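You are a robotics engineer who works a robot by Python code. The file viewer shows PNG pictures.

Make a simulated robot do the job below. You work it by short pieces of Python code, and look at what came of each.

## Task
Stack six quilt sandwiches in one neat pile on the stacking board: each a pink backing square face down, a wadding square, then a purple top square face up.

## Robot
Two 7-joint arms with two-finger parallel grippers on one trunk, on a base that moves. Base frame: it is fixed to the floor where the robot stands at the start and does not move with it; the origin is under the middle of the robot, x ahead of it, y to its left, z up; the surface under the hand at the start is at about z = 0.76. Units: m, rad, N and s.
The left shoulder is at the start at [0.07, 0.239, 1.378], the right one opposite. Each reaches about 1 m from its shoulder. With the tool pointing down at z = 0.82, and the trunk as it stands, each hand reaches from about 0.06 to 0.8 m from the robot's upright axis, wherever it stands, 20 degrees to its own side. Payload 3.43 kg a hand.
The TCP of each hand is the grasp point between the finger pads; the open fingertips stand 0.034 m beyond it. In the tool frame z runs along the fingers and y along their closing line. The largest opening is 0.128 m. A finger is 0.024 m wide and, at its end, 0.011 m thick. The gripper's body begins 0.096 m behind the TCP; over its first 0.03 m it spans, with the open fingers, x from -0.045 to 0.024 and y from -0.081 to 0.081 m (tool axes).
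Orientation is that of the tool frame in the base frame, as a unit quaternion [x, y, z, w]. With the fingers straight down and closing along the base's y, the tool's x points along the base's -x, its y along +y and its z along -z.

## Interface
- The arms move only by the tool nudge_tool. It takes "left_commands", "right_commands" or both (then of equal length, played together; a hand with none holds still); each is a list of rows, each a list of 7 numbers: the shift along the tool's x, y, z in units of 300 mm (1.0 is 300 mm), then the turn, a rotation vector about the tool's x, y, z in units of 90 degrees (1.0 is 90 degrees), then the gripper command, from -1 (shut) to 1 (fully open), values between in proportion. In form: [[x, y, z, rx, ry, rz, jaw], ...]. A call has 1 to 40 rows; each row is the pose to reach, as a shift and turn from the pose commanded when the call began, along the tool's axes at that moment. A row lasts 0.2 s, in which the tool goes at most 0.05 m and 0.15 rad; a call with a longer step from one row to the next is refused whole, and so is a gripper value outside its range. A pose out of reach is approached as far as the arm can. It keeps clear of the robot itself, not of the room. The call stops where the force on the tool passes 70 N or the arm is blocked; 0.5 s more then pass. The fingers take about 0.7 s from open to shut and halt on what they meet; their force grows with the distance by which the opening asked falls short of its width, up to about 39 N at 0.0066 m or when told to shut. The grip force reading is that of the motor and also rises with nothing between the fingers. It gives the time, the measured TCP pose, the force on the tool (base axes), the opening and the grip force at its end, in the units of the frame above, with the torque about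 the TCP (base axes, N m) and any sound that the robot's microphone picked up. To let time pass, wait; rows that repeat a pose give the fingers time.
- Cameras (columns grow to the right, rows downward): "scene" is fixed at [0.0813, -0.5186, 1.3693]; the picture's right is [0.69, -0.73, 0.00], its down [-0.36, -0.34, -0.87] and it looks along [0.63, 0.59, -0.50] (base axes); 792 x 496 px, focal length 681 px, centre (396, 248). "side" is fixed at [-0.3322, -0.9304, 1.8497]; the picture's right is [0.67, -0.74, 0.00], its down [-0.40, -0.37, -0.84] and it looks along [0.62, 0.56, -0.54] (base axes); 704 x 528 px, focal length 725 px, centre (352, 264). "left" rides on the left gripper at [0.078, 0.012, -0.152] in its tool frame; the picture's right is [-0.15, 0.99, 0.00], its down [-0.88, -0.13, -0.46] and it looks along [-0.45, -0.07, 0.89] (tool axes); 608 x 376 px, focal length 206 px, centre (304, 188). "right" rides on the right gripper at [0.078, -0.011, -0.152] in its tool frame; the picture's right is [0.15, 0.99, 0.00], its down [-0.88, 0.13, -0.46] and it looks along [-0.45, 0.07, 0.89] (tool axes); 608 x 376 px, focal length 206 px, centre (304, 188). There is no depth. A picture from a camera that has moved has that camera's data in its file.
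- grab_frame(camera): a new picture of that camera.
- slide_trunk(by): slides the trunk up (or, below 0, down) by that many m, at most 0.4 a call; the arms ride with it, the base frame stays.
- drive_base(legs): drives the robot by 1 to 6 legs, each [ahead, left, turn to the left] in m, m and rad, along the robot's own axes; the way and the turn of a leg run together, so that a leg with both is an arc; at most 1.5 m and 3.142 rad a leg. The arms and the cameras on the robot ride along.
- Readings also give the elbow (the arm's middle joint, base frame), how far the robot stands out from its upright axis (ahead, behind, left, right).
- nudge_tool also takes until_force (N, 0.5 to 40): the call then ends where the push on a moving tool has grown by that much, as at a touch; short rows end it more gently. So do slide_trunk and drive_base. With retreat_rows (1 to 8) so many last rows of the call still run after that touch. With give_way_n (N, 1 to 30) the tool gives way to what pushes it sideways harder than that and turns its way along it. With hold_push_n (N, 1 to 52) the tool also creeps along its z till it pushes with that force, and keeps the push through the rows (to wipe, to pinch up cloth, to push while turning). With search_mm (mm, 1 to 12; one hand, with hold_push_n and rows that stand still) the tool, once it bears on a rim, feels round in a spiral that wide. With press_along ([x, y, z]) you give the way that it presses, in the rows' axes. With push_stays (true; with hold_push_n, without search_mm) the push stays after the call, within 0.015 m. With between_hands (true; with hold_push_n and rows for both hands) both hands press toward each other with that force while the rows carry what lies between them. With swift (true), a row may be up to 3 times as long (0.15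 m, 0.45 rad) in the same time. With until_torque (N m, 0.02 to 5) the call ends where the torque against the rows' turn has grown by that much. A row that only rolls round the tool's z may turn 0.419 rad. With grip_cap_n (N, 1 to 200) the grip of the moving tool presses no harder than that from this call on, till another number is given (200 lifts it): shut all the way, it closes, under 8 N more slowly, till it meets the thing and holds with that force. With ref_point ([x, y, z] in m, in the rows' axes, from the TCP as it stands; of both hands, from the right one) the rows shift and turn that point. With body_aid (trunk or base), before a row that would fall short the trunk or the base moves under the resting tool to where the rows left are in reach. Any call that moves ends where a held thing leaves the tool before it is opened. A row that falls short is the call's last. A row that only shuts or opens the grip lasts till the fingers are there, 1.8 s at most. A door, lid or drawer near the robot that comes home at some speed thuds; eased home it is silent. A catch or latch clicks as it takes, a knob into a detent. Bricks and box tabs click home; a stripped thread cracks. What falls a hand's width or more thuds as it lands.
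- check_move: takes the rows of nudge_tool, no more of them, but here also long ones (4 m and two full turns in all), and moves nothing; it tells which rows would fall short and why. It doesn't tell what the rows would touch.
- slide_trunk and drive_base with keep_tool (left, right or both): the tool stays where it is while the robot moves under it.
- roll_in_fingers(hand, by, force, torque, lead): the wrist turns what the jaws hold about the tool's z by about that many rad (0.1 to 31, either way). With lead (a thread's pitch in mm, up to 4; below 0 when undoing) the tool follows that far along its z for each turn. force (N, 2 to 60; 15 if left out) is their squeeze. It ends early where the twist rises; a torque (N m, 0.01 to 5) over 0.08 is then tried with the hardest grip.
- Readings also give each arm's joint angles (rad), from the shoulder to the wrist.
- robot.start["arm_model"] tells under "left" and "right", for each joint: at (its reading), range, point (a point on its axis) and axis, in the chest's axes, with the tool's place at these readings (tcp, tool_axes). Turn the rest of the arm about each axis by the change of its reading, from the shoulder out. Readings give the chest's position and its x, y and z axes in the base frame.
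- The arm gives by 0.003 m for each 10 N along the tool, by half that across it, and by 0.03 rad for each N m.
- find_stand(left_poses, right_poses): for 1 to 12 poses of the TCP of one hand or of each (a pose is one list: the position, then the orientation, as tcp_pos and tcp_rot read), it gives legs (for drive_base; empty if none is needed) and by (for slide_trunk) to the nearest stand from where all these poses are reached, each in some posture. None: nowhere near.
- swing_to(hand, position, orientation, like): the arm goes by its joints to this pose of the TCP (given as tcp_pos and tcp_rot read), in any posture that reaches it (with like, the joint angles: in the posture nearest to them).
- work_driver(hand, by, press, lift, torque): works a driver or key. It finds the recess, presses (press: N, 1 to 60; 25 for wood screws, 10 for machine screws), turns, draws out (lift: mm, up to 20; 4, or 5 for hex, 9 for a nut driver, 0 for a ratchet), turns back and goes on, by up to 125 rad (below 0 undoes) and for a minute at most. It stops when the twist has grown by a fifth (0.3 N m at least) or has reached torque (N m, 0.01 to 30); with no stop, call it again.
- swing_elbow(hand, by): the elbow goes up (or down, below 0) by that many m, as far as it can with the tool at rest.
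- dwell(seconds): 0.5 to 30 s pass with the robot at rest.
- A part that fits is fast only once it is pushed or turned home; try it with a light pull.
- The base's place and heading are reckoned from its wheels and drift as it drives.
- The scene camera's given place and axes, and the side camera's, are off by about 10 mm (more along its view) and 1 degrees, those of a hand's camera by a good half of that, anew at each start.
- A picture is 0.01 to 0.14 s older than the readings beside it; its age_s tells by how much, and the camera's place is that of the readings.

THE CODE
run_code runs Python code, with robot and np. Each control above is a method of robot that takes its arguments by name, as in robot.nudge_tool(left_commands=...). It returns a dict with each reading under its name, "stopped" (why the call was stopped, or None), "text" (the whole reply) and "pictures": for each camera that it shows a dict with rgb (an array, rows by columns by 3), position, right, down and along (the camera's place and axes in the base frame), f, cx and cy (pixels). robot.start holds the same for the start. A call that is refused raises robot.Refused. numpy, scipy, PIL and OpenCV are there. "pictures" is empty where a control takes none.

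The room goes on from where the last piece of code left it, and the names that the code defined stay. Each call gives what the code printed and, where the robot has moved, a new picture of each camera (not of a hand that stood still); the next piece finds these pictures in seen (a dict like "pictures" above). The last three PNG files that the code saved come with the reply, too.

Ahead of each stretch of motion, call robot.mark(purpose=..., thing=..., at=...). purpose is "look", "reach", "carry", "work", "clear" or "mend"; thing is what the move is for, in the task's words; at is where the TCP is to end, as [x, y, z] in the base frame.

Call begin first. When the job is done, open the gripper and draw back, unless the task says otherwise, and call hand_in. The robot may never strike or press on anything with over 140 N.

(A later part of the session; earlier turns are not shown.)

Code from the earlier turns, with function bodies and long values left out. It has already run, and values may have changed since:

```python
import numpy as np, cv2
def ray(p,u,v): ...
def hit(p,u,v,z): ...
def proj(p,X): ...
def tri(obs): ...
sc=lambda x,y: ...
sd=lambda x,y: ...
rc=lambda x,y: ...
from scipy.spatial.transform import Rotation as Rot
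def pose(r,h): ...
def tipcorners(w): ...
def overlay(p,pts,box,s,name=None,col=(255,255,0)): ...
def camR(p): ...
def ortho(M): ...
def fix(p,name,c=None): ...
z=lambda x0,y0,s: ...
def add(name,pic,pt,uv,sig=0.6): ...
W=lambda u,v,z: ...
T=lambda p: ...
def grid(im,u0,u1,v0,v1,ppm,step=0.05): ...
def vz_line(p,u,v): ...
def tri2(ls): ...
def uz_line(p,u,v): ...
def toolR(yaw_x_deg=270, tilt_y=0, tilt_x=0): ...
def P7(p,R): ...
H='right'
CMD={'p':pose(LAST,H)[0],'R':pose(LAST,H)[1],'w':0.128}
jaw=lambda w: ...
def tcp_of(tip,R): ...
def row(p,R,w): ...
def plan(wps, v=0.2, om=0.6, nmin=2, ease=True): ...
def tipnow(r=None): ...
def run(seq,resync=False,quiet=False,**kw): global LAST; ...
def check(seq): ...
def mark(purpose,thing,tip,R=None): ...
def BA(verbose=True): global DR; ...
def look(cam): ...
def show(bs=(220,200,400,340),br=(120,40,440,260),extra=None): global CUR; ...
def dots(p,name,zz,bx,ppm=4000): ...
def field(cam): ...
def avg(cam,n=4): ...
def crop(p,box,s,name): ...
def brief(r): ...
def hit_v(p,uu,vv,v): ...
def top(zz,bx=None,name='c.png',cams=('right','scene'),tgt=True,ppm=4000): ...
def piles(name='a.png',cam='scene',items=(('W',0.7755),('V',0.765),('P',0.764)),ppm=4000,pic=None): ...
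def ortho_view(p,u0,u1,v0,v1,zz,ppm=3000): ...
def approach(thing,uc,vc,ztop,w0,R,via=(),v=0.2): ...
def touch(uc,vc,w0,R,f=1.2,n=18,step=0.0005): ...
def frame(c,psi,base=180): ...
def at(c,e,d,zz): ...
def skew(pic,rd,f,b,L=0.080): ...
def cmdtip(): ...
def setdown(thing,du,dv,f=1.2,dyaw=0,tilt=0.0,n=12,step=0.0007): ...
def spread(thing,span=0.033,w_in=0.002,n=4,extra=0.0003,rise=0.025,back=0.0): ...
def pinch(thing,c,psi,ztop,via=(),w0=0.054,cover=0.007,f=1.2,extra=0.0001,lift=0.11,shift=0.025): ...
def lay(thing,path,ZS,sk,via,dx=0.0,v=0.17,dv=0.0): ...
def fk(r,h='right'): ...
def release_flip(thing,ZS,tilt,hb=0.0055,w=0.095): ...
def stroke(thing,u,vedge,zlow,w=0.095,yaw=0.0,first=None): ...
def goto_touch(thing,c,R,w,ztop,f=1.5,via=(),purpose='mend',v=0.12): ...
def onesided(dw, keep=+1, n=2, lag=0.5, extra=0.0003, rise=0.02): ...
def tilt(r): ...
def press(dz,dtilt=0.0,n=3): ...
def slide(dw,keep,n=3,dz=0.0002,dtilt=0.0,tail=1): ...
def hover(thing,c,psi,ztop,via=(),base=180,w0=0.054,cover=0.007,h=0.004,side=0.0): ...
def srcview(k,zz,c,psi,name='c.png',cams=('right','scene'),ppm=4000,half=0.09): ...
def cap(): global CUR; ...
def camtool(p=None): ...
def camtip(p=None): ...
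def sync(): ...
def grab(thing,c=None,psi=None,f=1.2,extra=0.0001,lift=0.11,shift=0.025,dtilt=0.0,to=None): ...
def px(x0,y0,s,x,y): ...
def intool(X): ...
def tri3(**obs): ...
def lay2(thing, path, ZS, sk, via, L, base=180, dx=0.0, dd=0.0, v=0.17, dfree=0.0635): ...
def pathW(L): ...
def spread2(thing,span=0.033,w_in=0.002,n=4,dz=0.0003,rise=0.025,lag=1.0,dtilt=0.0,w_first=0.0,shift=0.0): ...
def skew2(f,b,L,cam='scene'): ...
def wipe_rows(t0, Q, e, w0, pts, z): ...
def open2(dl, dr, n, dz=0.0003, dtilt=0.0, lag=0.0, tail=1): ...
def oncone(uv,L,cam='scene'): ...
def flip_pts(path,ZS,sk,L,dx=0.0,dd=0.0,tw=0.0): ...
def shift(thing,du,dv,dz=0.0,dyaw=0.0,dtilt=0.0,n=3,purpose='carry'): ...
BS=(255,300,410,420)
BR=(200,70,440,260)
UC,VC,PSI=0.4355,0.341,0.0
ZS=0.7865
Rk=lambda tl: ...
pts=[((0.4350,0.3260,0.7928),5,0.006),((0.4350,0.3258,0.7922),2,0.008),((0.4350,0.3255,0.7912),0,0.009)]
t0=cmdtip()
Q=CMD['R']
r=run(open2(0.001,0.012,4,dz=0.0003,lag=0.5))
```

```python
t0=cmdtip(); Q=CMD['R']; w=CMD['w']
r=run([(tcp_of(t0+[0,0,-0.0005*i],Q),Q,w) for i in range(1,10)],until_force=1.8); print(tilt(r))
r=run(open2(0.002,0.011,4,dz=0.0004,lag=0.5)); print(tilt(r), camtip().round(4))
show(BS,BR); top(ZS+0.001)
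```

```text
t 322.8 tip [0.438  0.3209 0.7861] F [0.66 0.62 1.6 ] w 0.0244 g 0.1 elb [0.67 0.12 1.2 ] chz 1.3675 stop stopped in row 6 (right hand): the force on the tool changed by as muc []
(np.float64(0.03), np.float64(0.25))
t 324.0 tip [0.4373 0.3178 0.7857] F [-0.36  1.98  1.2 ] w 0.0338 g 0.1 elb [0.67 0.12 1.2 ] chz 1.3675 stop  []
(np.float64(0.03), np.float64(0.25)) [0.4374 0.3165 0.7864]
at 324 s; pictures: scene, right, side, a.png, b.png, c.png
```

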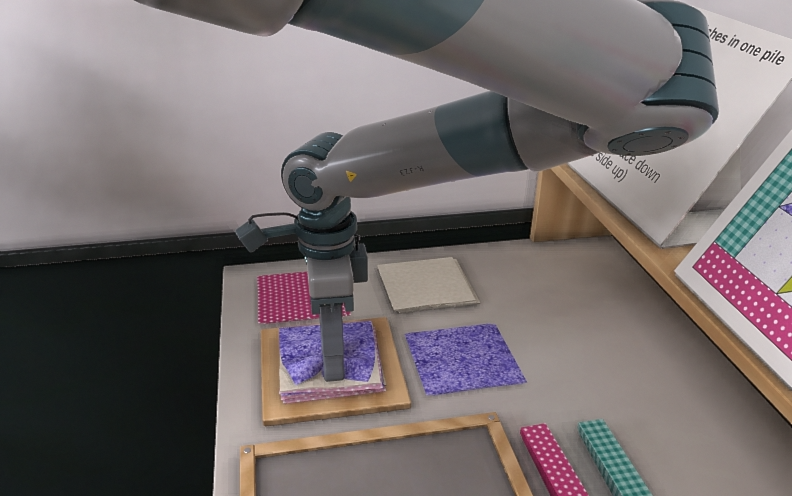

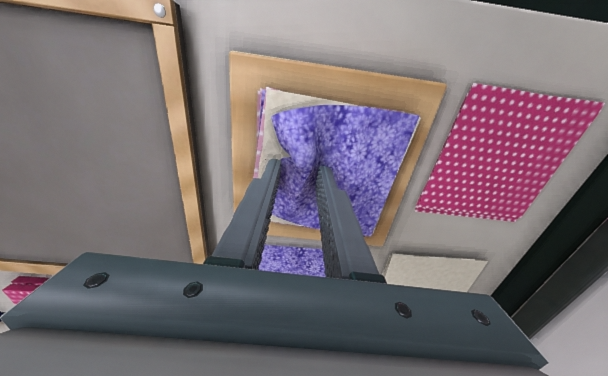

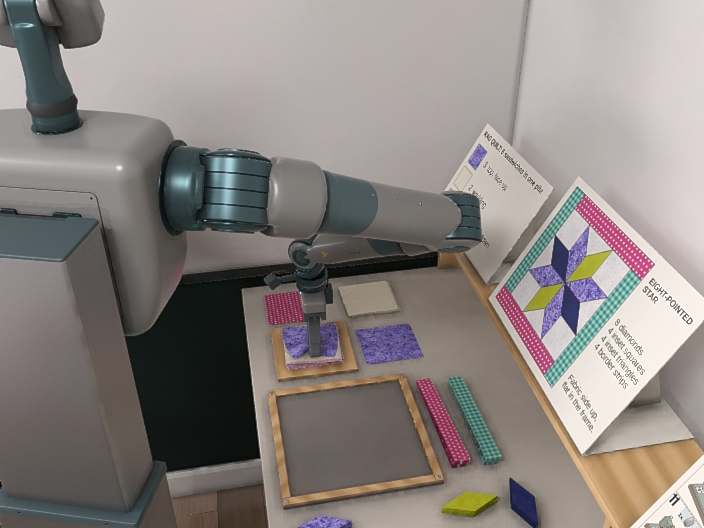

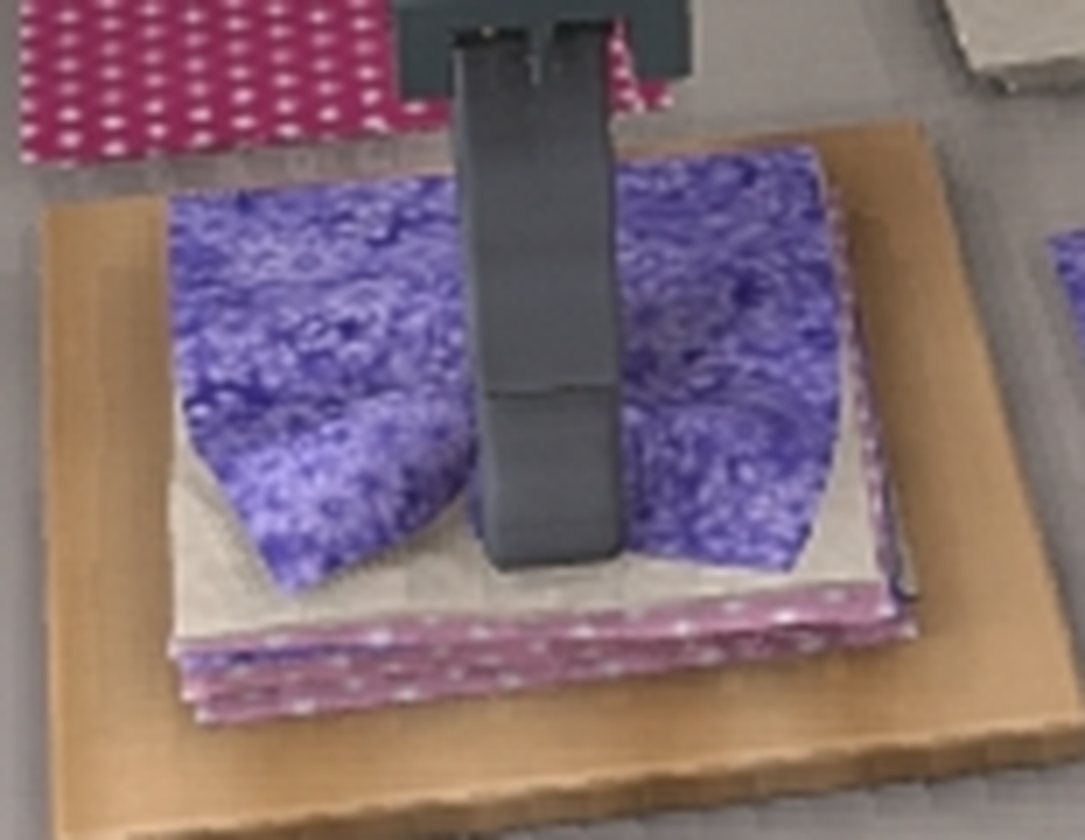

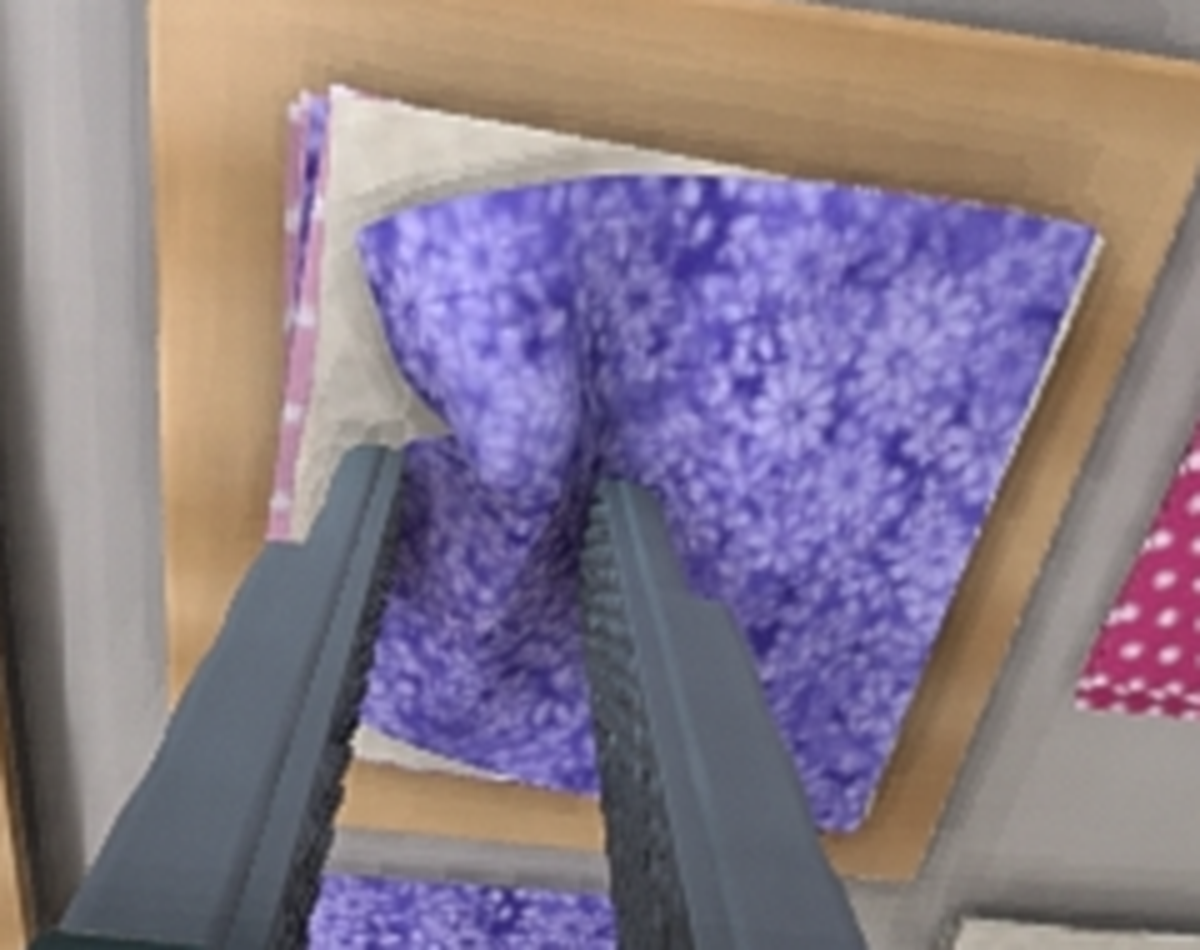

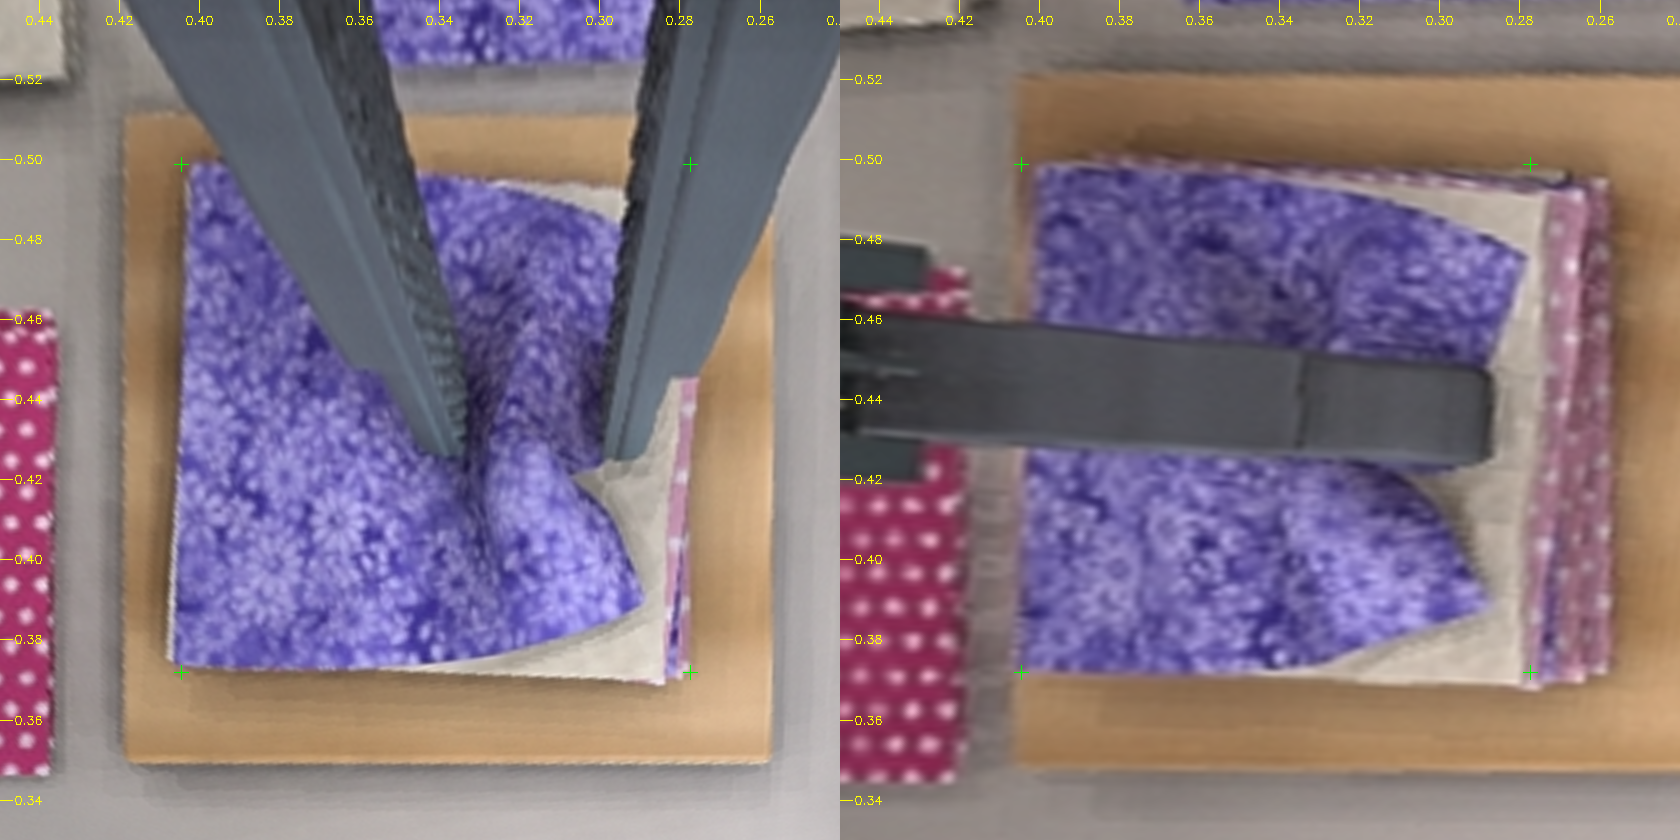

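```python
def open3(dl,dr,n,dyaw=0.0,du=0.0,dv=0.0,dz=0.0003,dtilt=0.0,lag=0.5,tail=1):
    # as open2, with a rigid turn about the pile's middle and a shift
    seq=open2(dl,dr,n,dz,dtilt,lag,tail); out=[]; C=np.array([UC,VC,0.0])
    for k,(p,Q,w) in enumerate(seq,1):
        a=min(k,n)/n; Z=Rot.from_euler('z',dyaw*a,degrees=True).as_matrix(); t=T(p+0.034*Q[:,2])
        t=C+Z@(t-C)+np.array([du,dv,0])*a; out.append((tcp_of(t,Z@Q),Z@Q,w))
    return out
r=run(open3(0.000,0.010,3,dyaw=2.0,dv=0.001,dz=0.0003)); print(tilt(r), camtip().round(4))
show(BS,BR); top(ZS+0.001)
```

```text
t 324.9 tip [0.4381 0.3126 0.7848] F [-0.7  1.1  2.6] w 0.0433 g 0.1 elb [0.67 0.12 1.2 ] chz 1.3675 stop  []
(np.float64(-0.18), np.float64(0.18)) [0.4373 0.3136 0.7854]
at 325 s; pictures: scene, right, side, a.png, b.png, c.png
```

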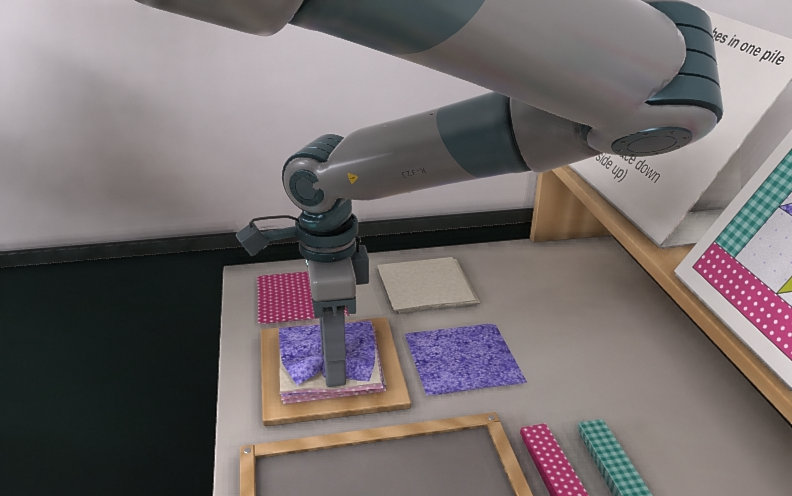

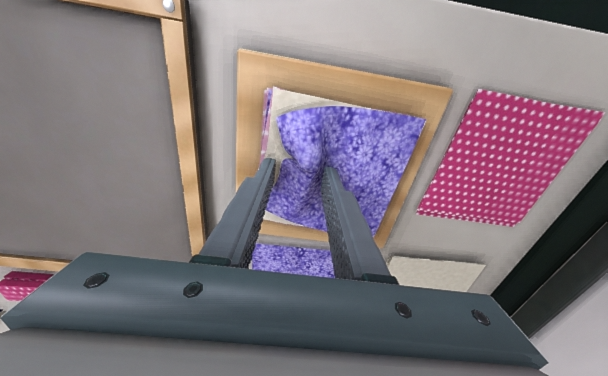

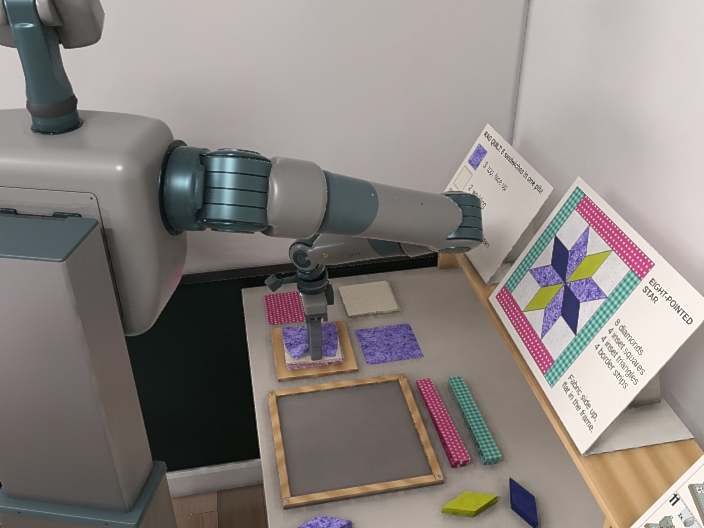

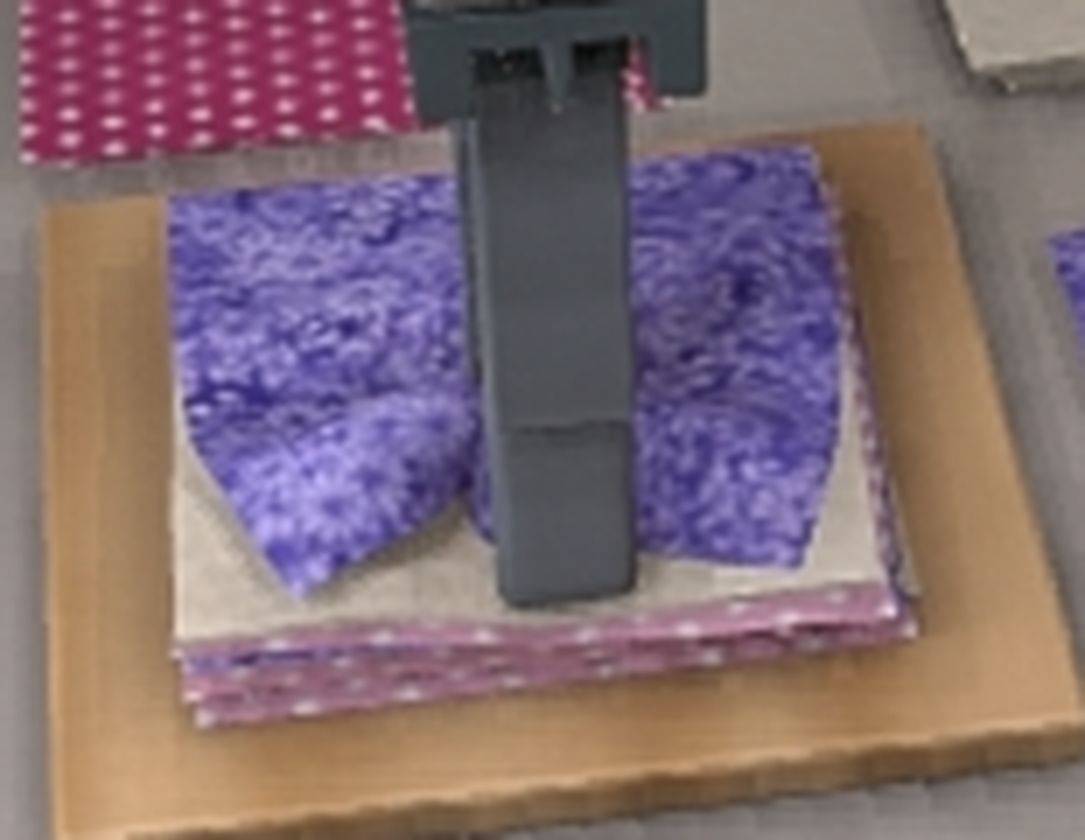

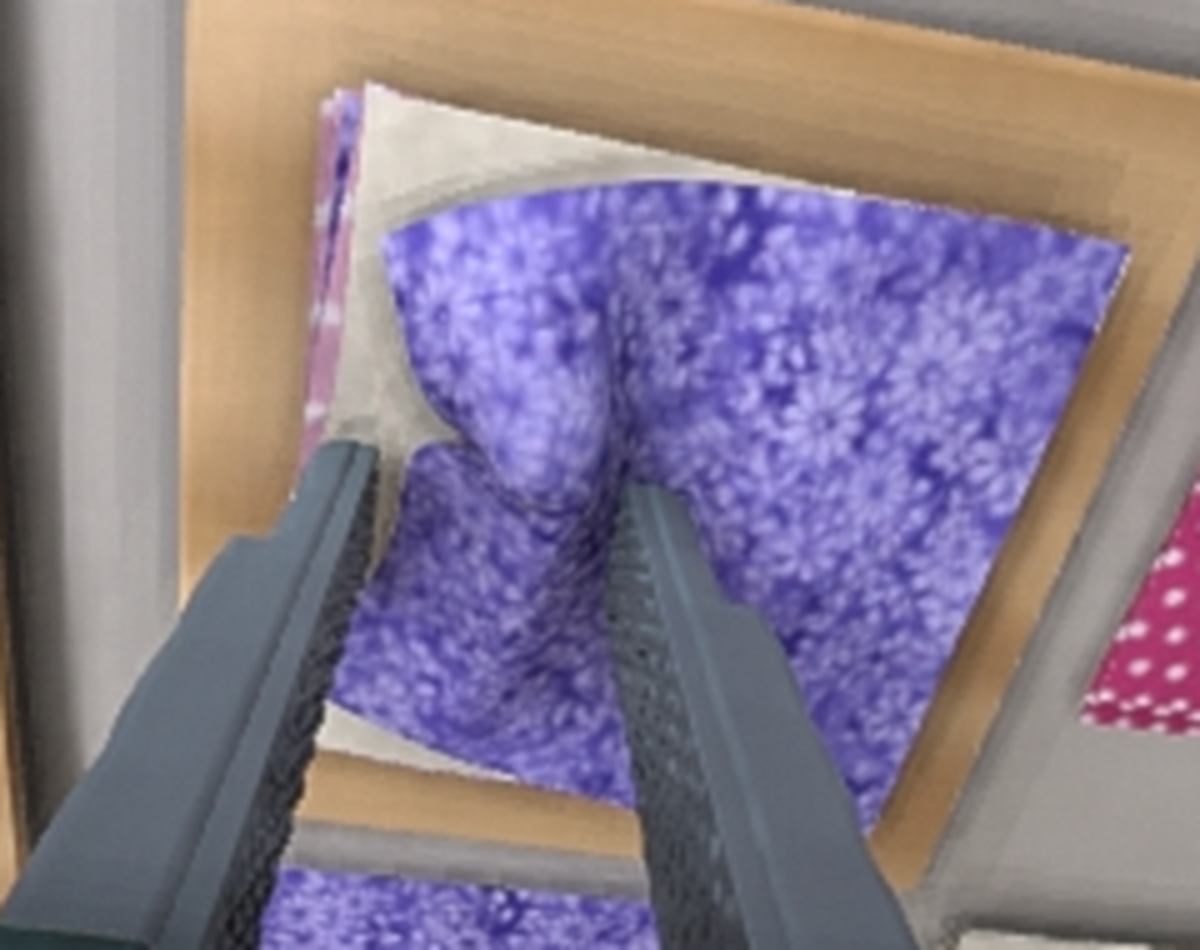

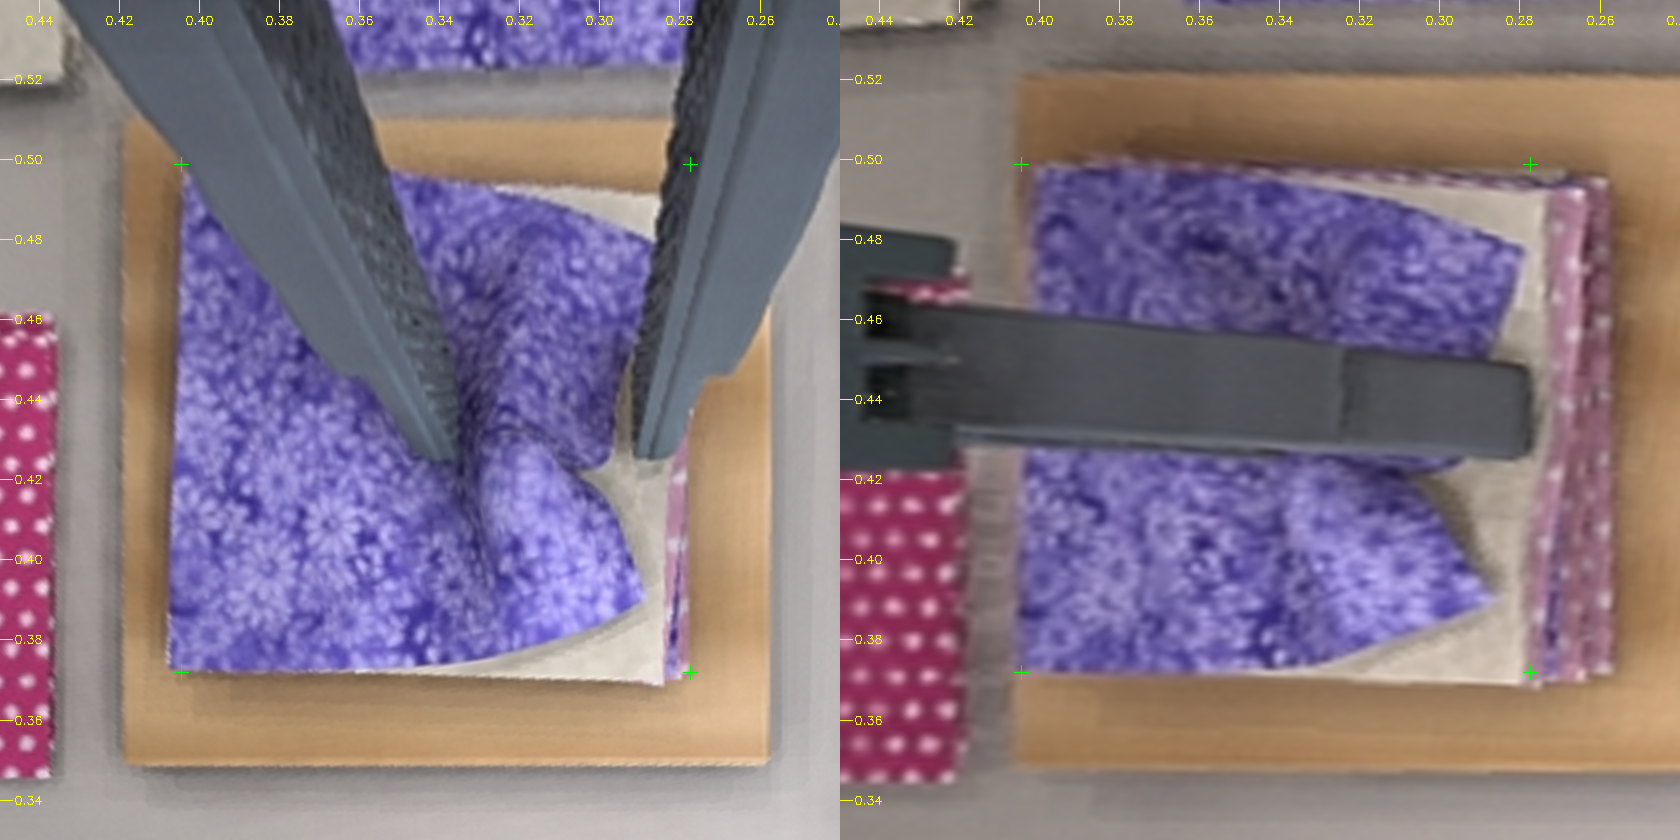

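```python
sync(); t0=cmdtip(); Q=CMD['R']
e=np.array([0.8,-0.6]); B=np.array([0.456,0.303]); gap=0.058; c=B-e*(gap/2+0.0055); R1=toolR(233)
mark('mend','purple top square',(c[0],c[1],ZS+0.02),R1)
seq=plan([((t0[0],t0[1],ZS+0.012),Q,0.046),((0.432,0.318,ZS+0.028),toolR(200),0.054),((c[0],c[1],ZS+0.022),R1,gap)],v=0.12,om=0.7)
print(check(seq)[:100]); run(seq); print(c,camtip().round(4))
show(BS,BR); top(ZS+0.001)
```

```text
every row is in reach
t 327.9 tip [0.4309 0.3242 0.8068] F [-0.12 -0.34 -0.7 ] w 0.0585 g 0.1 elb [0.67 0.15 1.24] chz 1.3662 stop  []
[0.4284 0.3237] [0.4315 0.3236 0.8076]
at 328 s; pictures: scene, right, side, a.png, b.png, c.png
```

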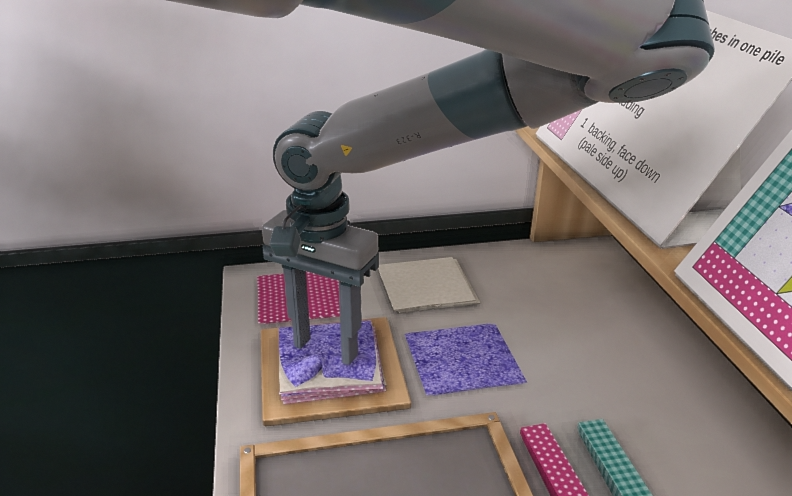

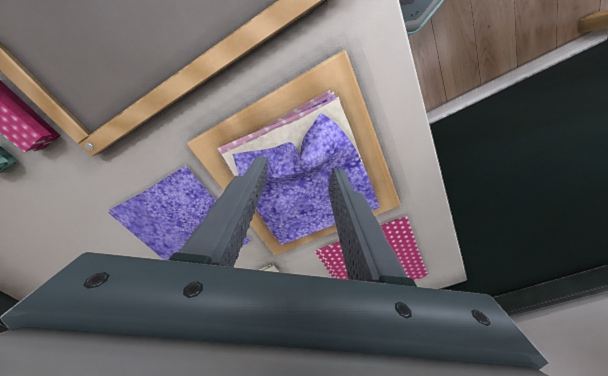

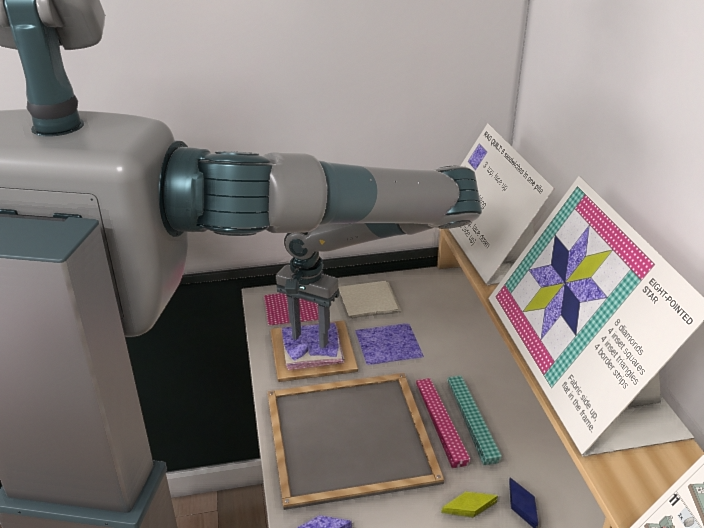

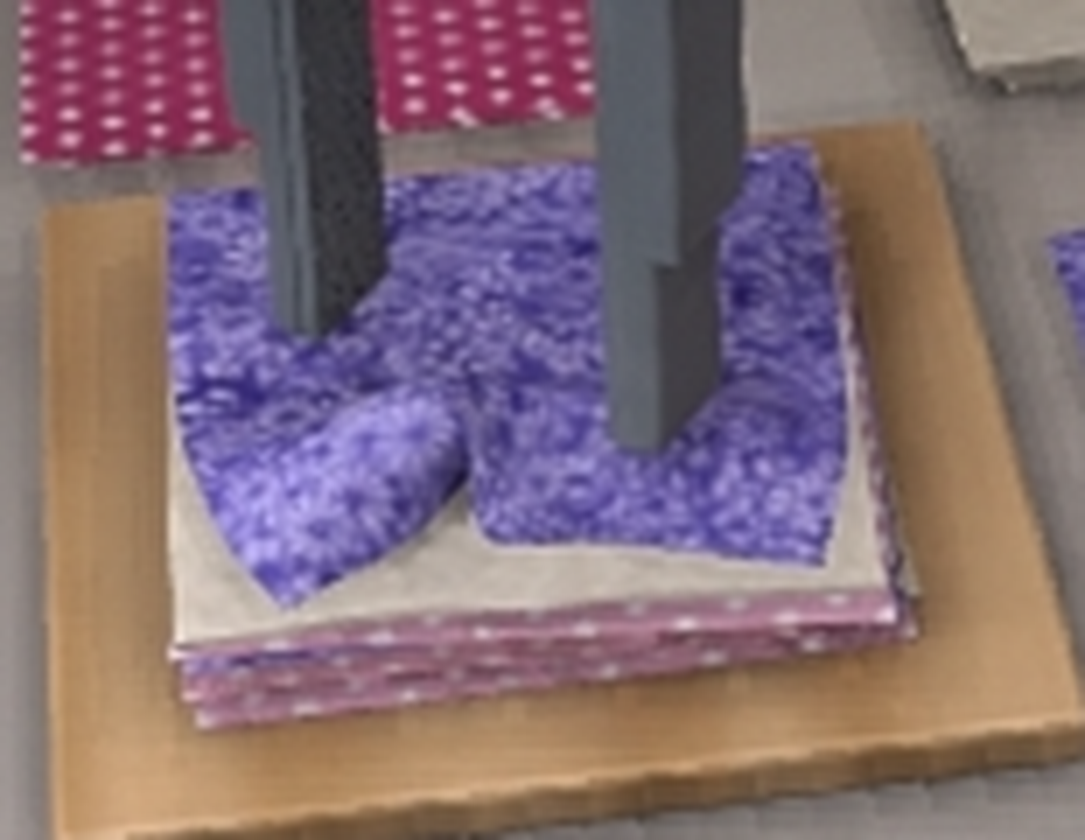

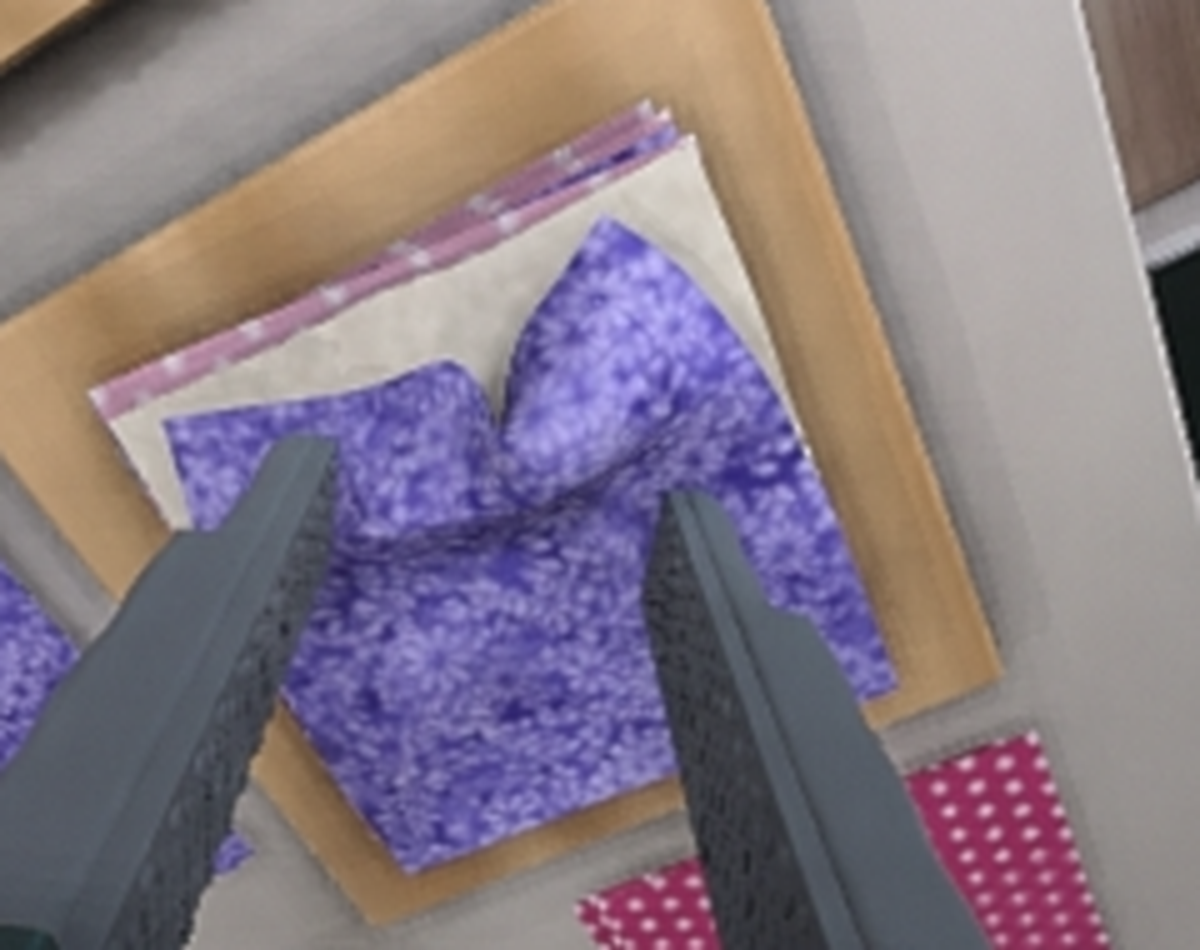

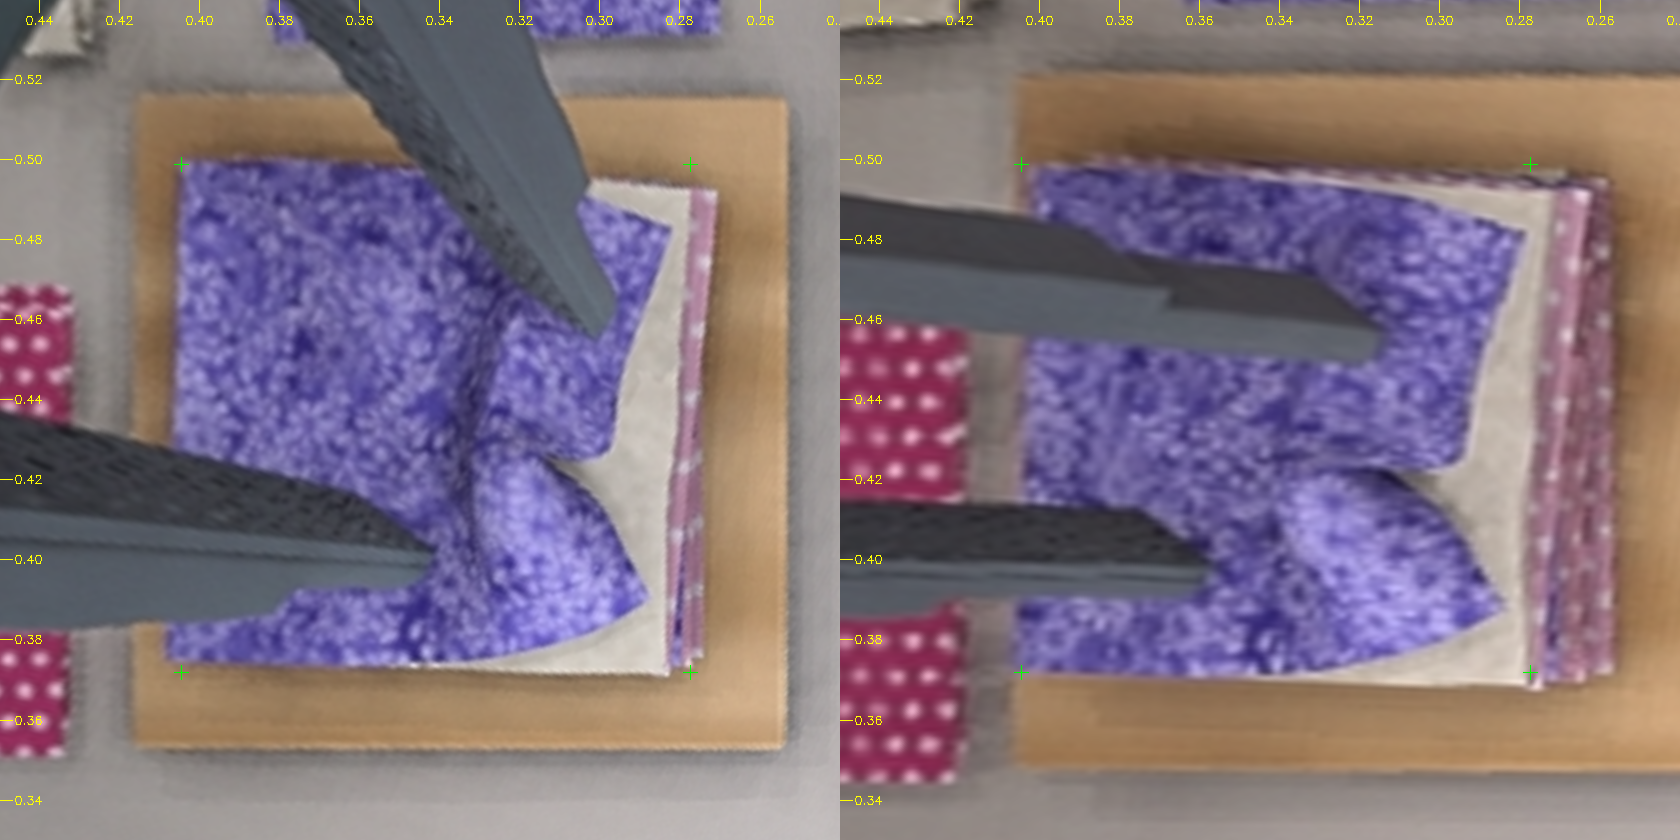

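```python
yaw=222; e=np.array([np.cos(np.radians(yaw-270)),np.sin(np.radians(yaw-270))]); B=np.array([0.447,0.304]); gap=0.058; c=B-e*(gap/2+0.0055); R1=toolR(yaw)
print(e,c)
r=goto_touch('purple top square',c,R1,gap,ZS+0.001,f=2.0)
Rm=pose(r,H)[1]; print(tilt(r),(Rm.T@np.array(r['right_force'])).round(2),(Rm.T@np.array(r['right_torque'])).round(3),camtip().round(4))
show(BS,BR); top(ZS+0.001)
```

```text
[ 0.66913061 -0.74314483] [0.42391499 0.3296385 ]
t 329.1 tip [0.4216 0.329  0.7905] F [ 0.72  0.04 -0.2 ] w 0.0585 g 0.1 elb [0.67 0.15 1.22] chz 1.3663 stop  []
t 331.5 tip [0.4247 0.3285 0.7867] F [-0.2  0.1  0.9] w 0.0585 g 0.1 elb [0.67 0.15 1.22] chz 1.3662 stop stopped in row 10 (right hand): the force on the tool changed by as mu []
(np.float64(-0.01), np.float64(-0.11)) [ 0.08  0.21 -0.9 ] [ 0.02   0.002 -0.01 ] [0.4262 0.328  0.7874]
at 332 s; pictures: scene, right, side, a.png, b.png, c.png
```

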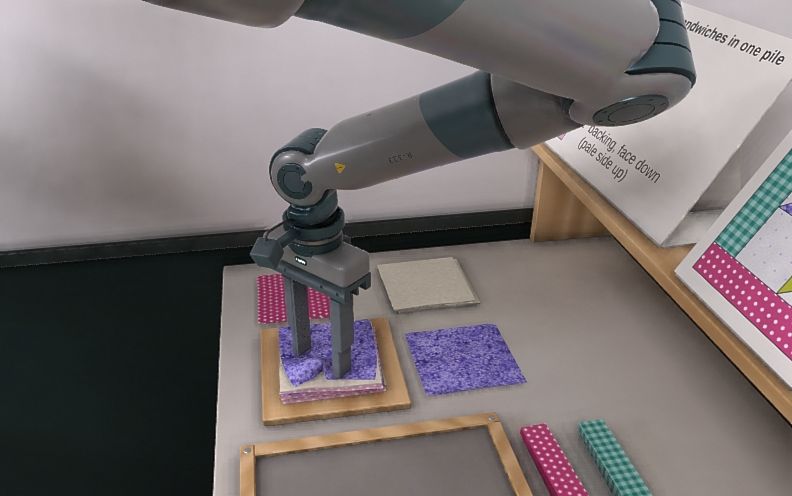

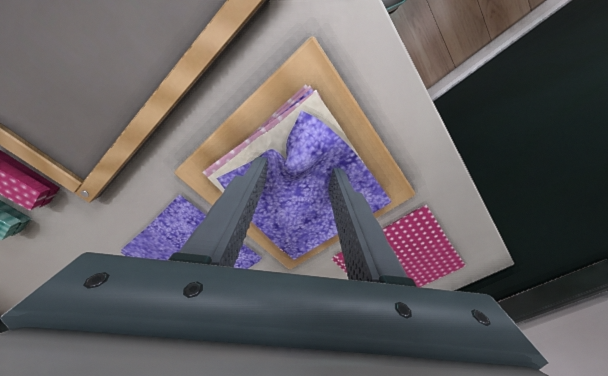

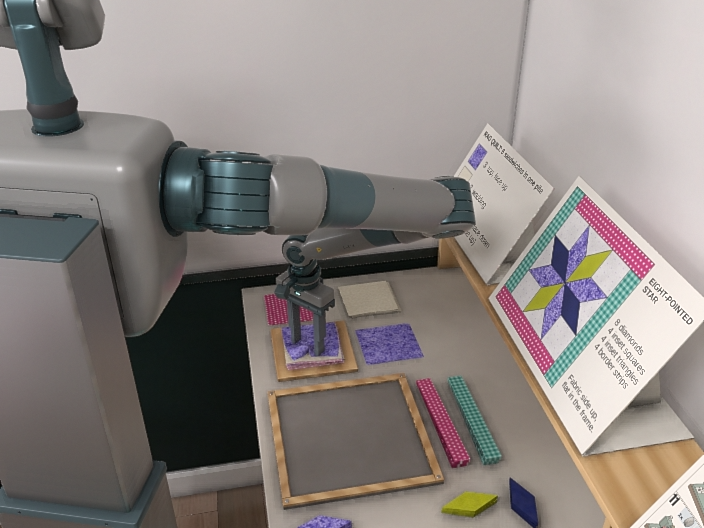

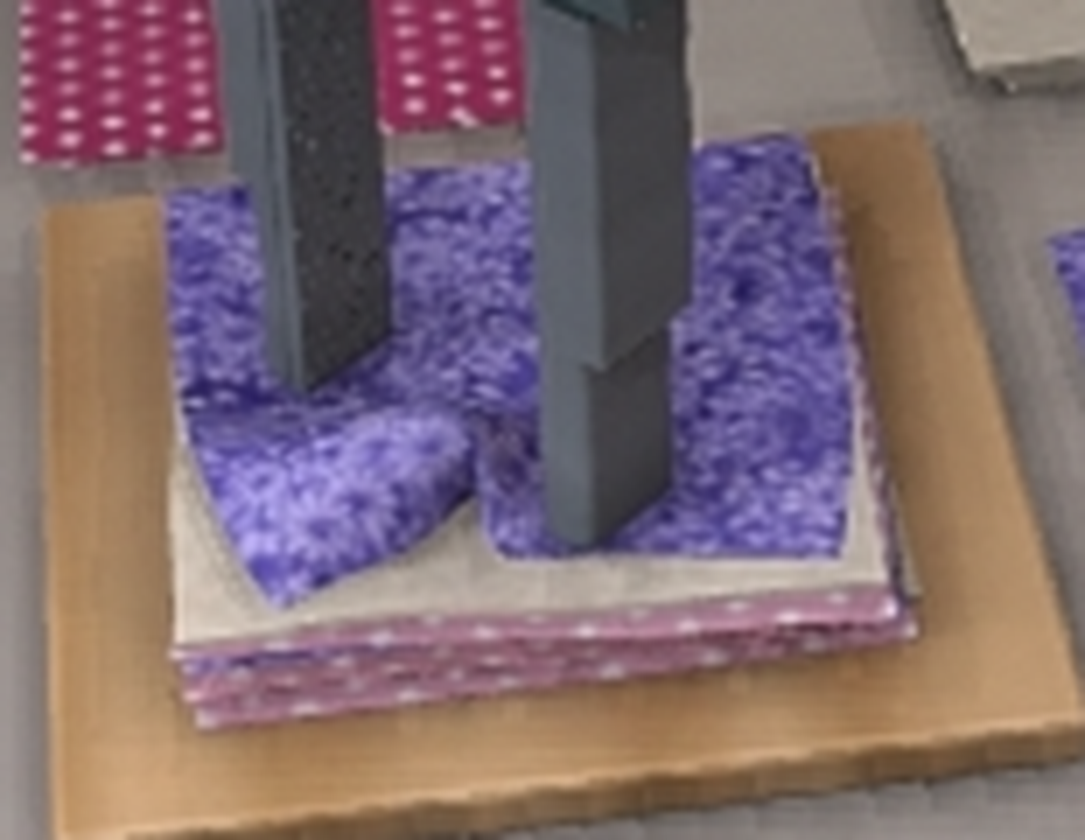

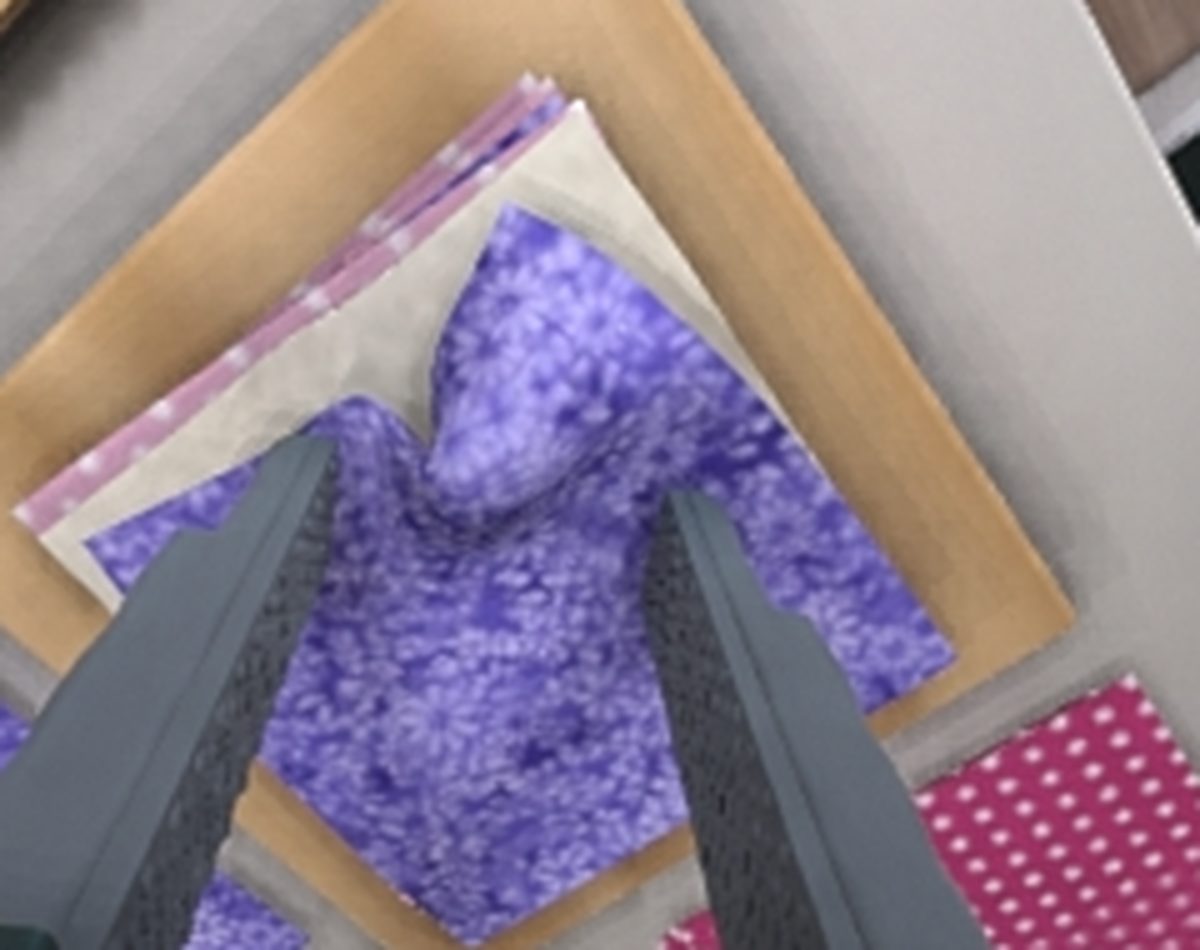

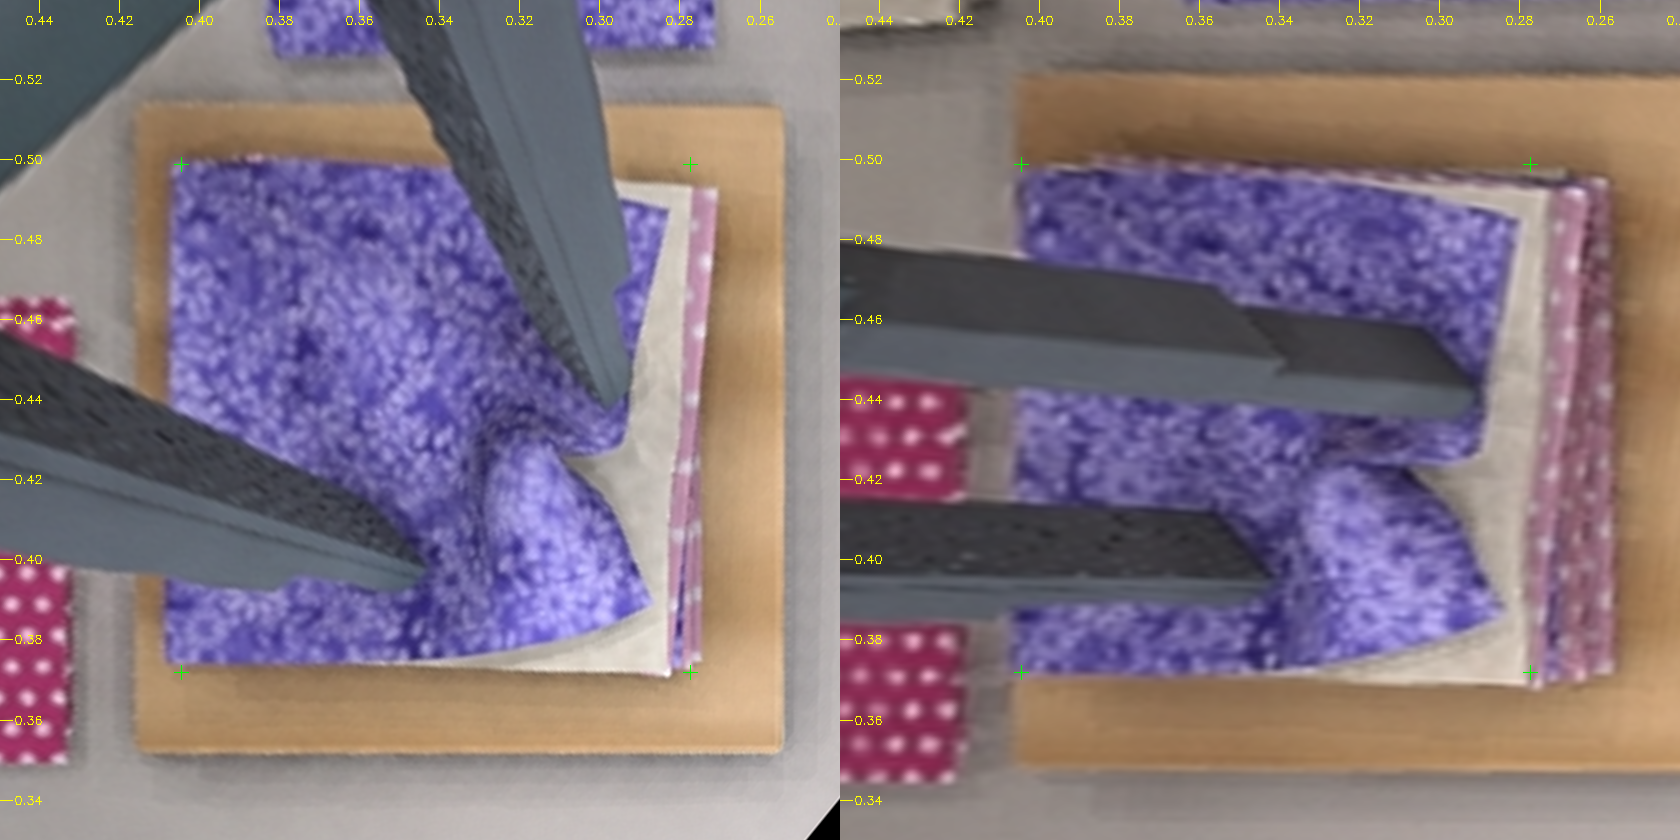

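```python
r=run(open2(0.0,0.012,4,dz=0.0006,dtilt=0.4,lag=0.5))
Rm=pose(r,H)[1]; print(tilt(r),(Rm.T@np.array(r['right_force'])).round(2),(Rm.T@np.array(r['right_torque'])).round(3),camtip().round(4))
show(BS,BR); top(ZS+0.001)
```

```text
t 333.3 tip [0.429  0.3246 0.7867] F [-0.52  0.36  1.5 ] w 0.0689 g 0.7 elb [0.67 0.15 1.22] chz 1.3663 stop  []
(np.float64(0.35), np.float64(0.1)) [ 0.14  0.61 -1.5 ] [-0.051  0.006  0.02 ] [0.4293 0.3235 0.7861]
at 333 s; pictures: scene, right, side, a.png, b.png, c.png
```

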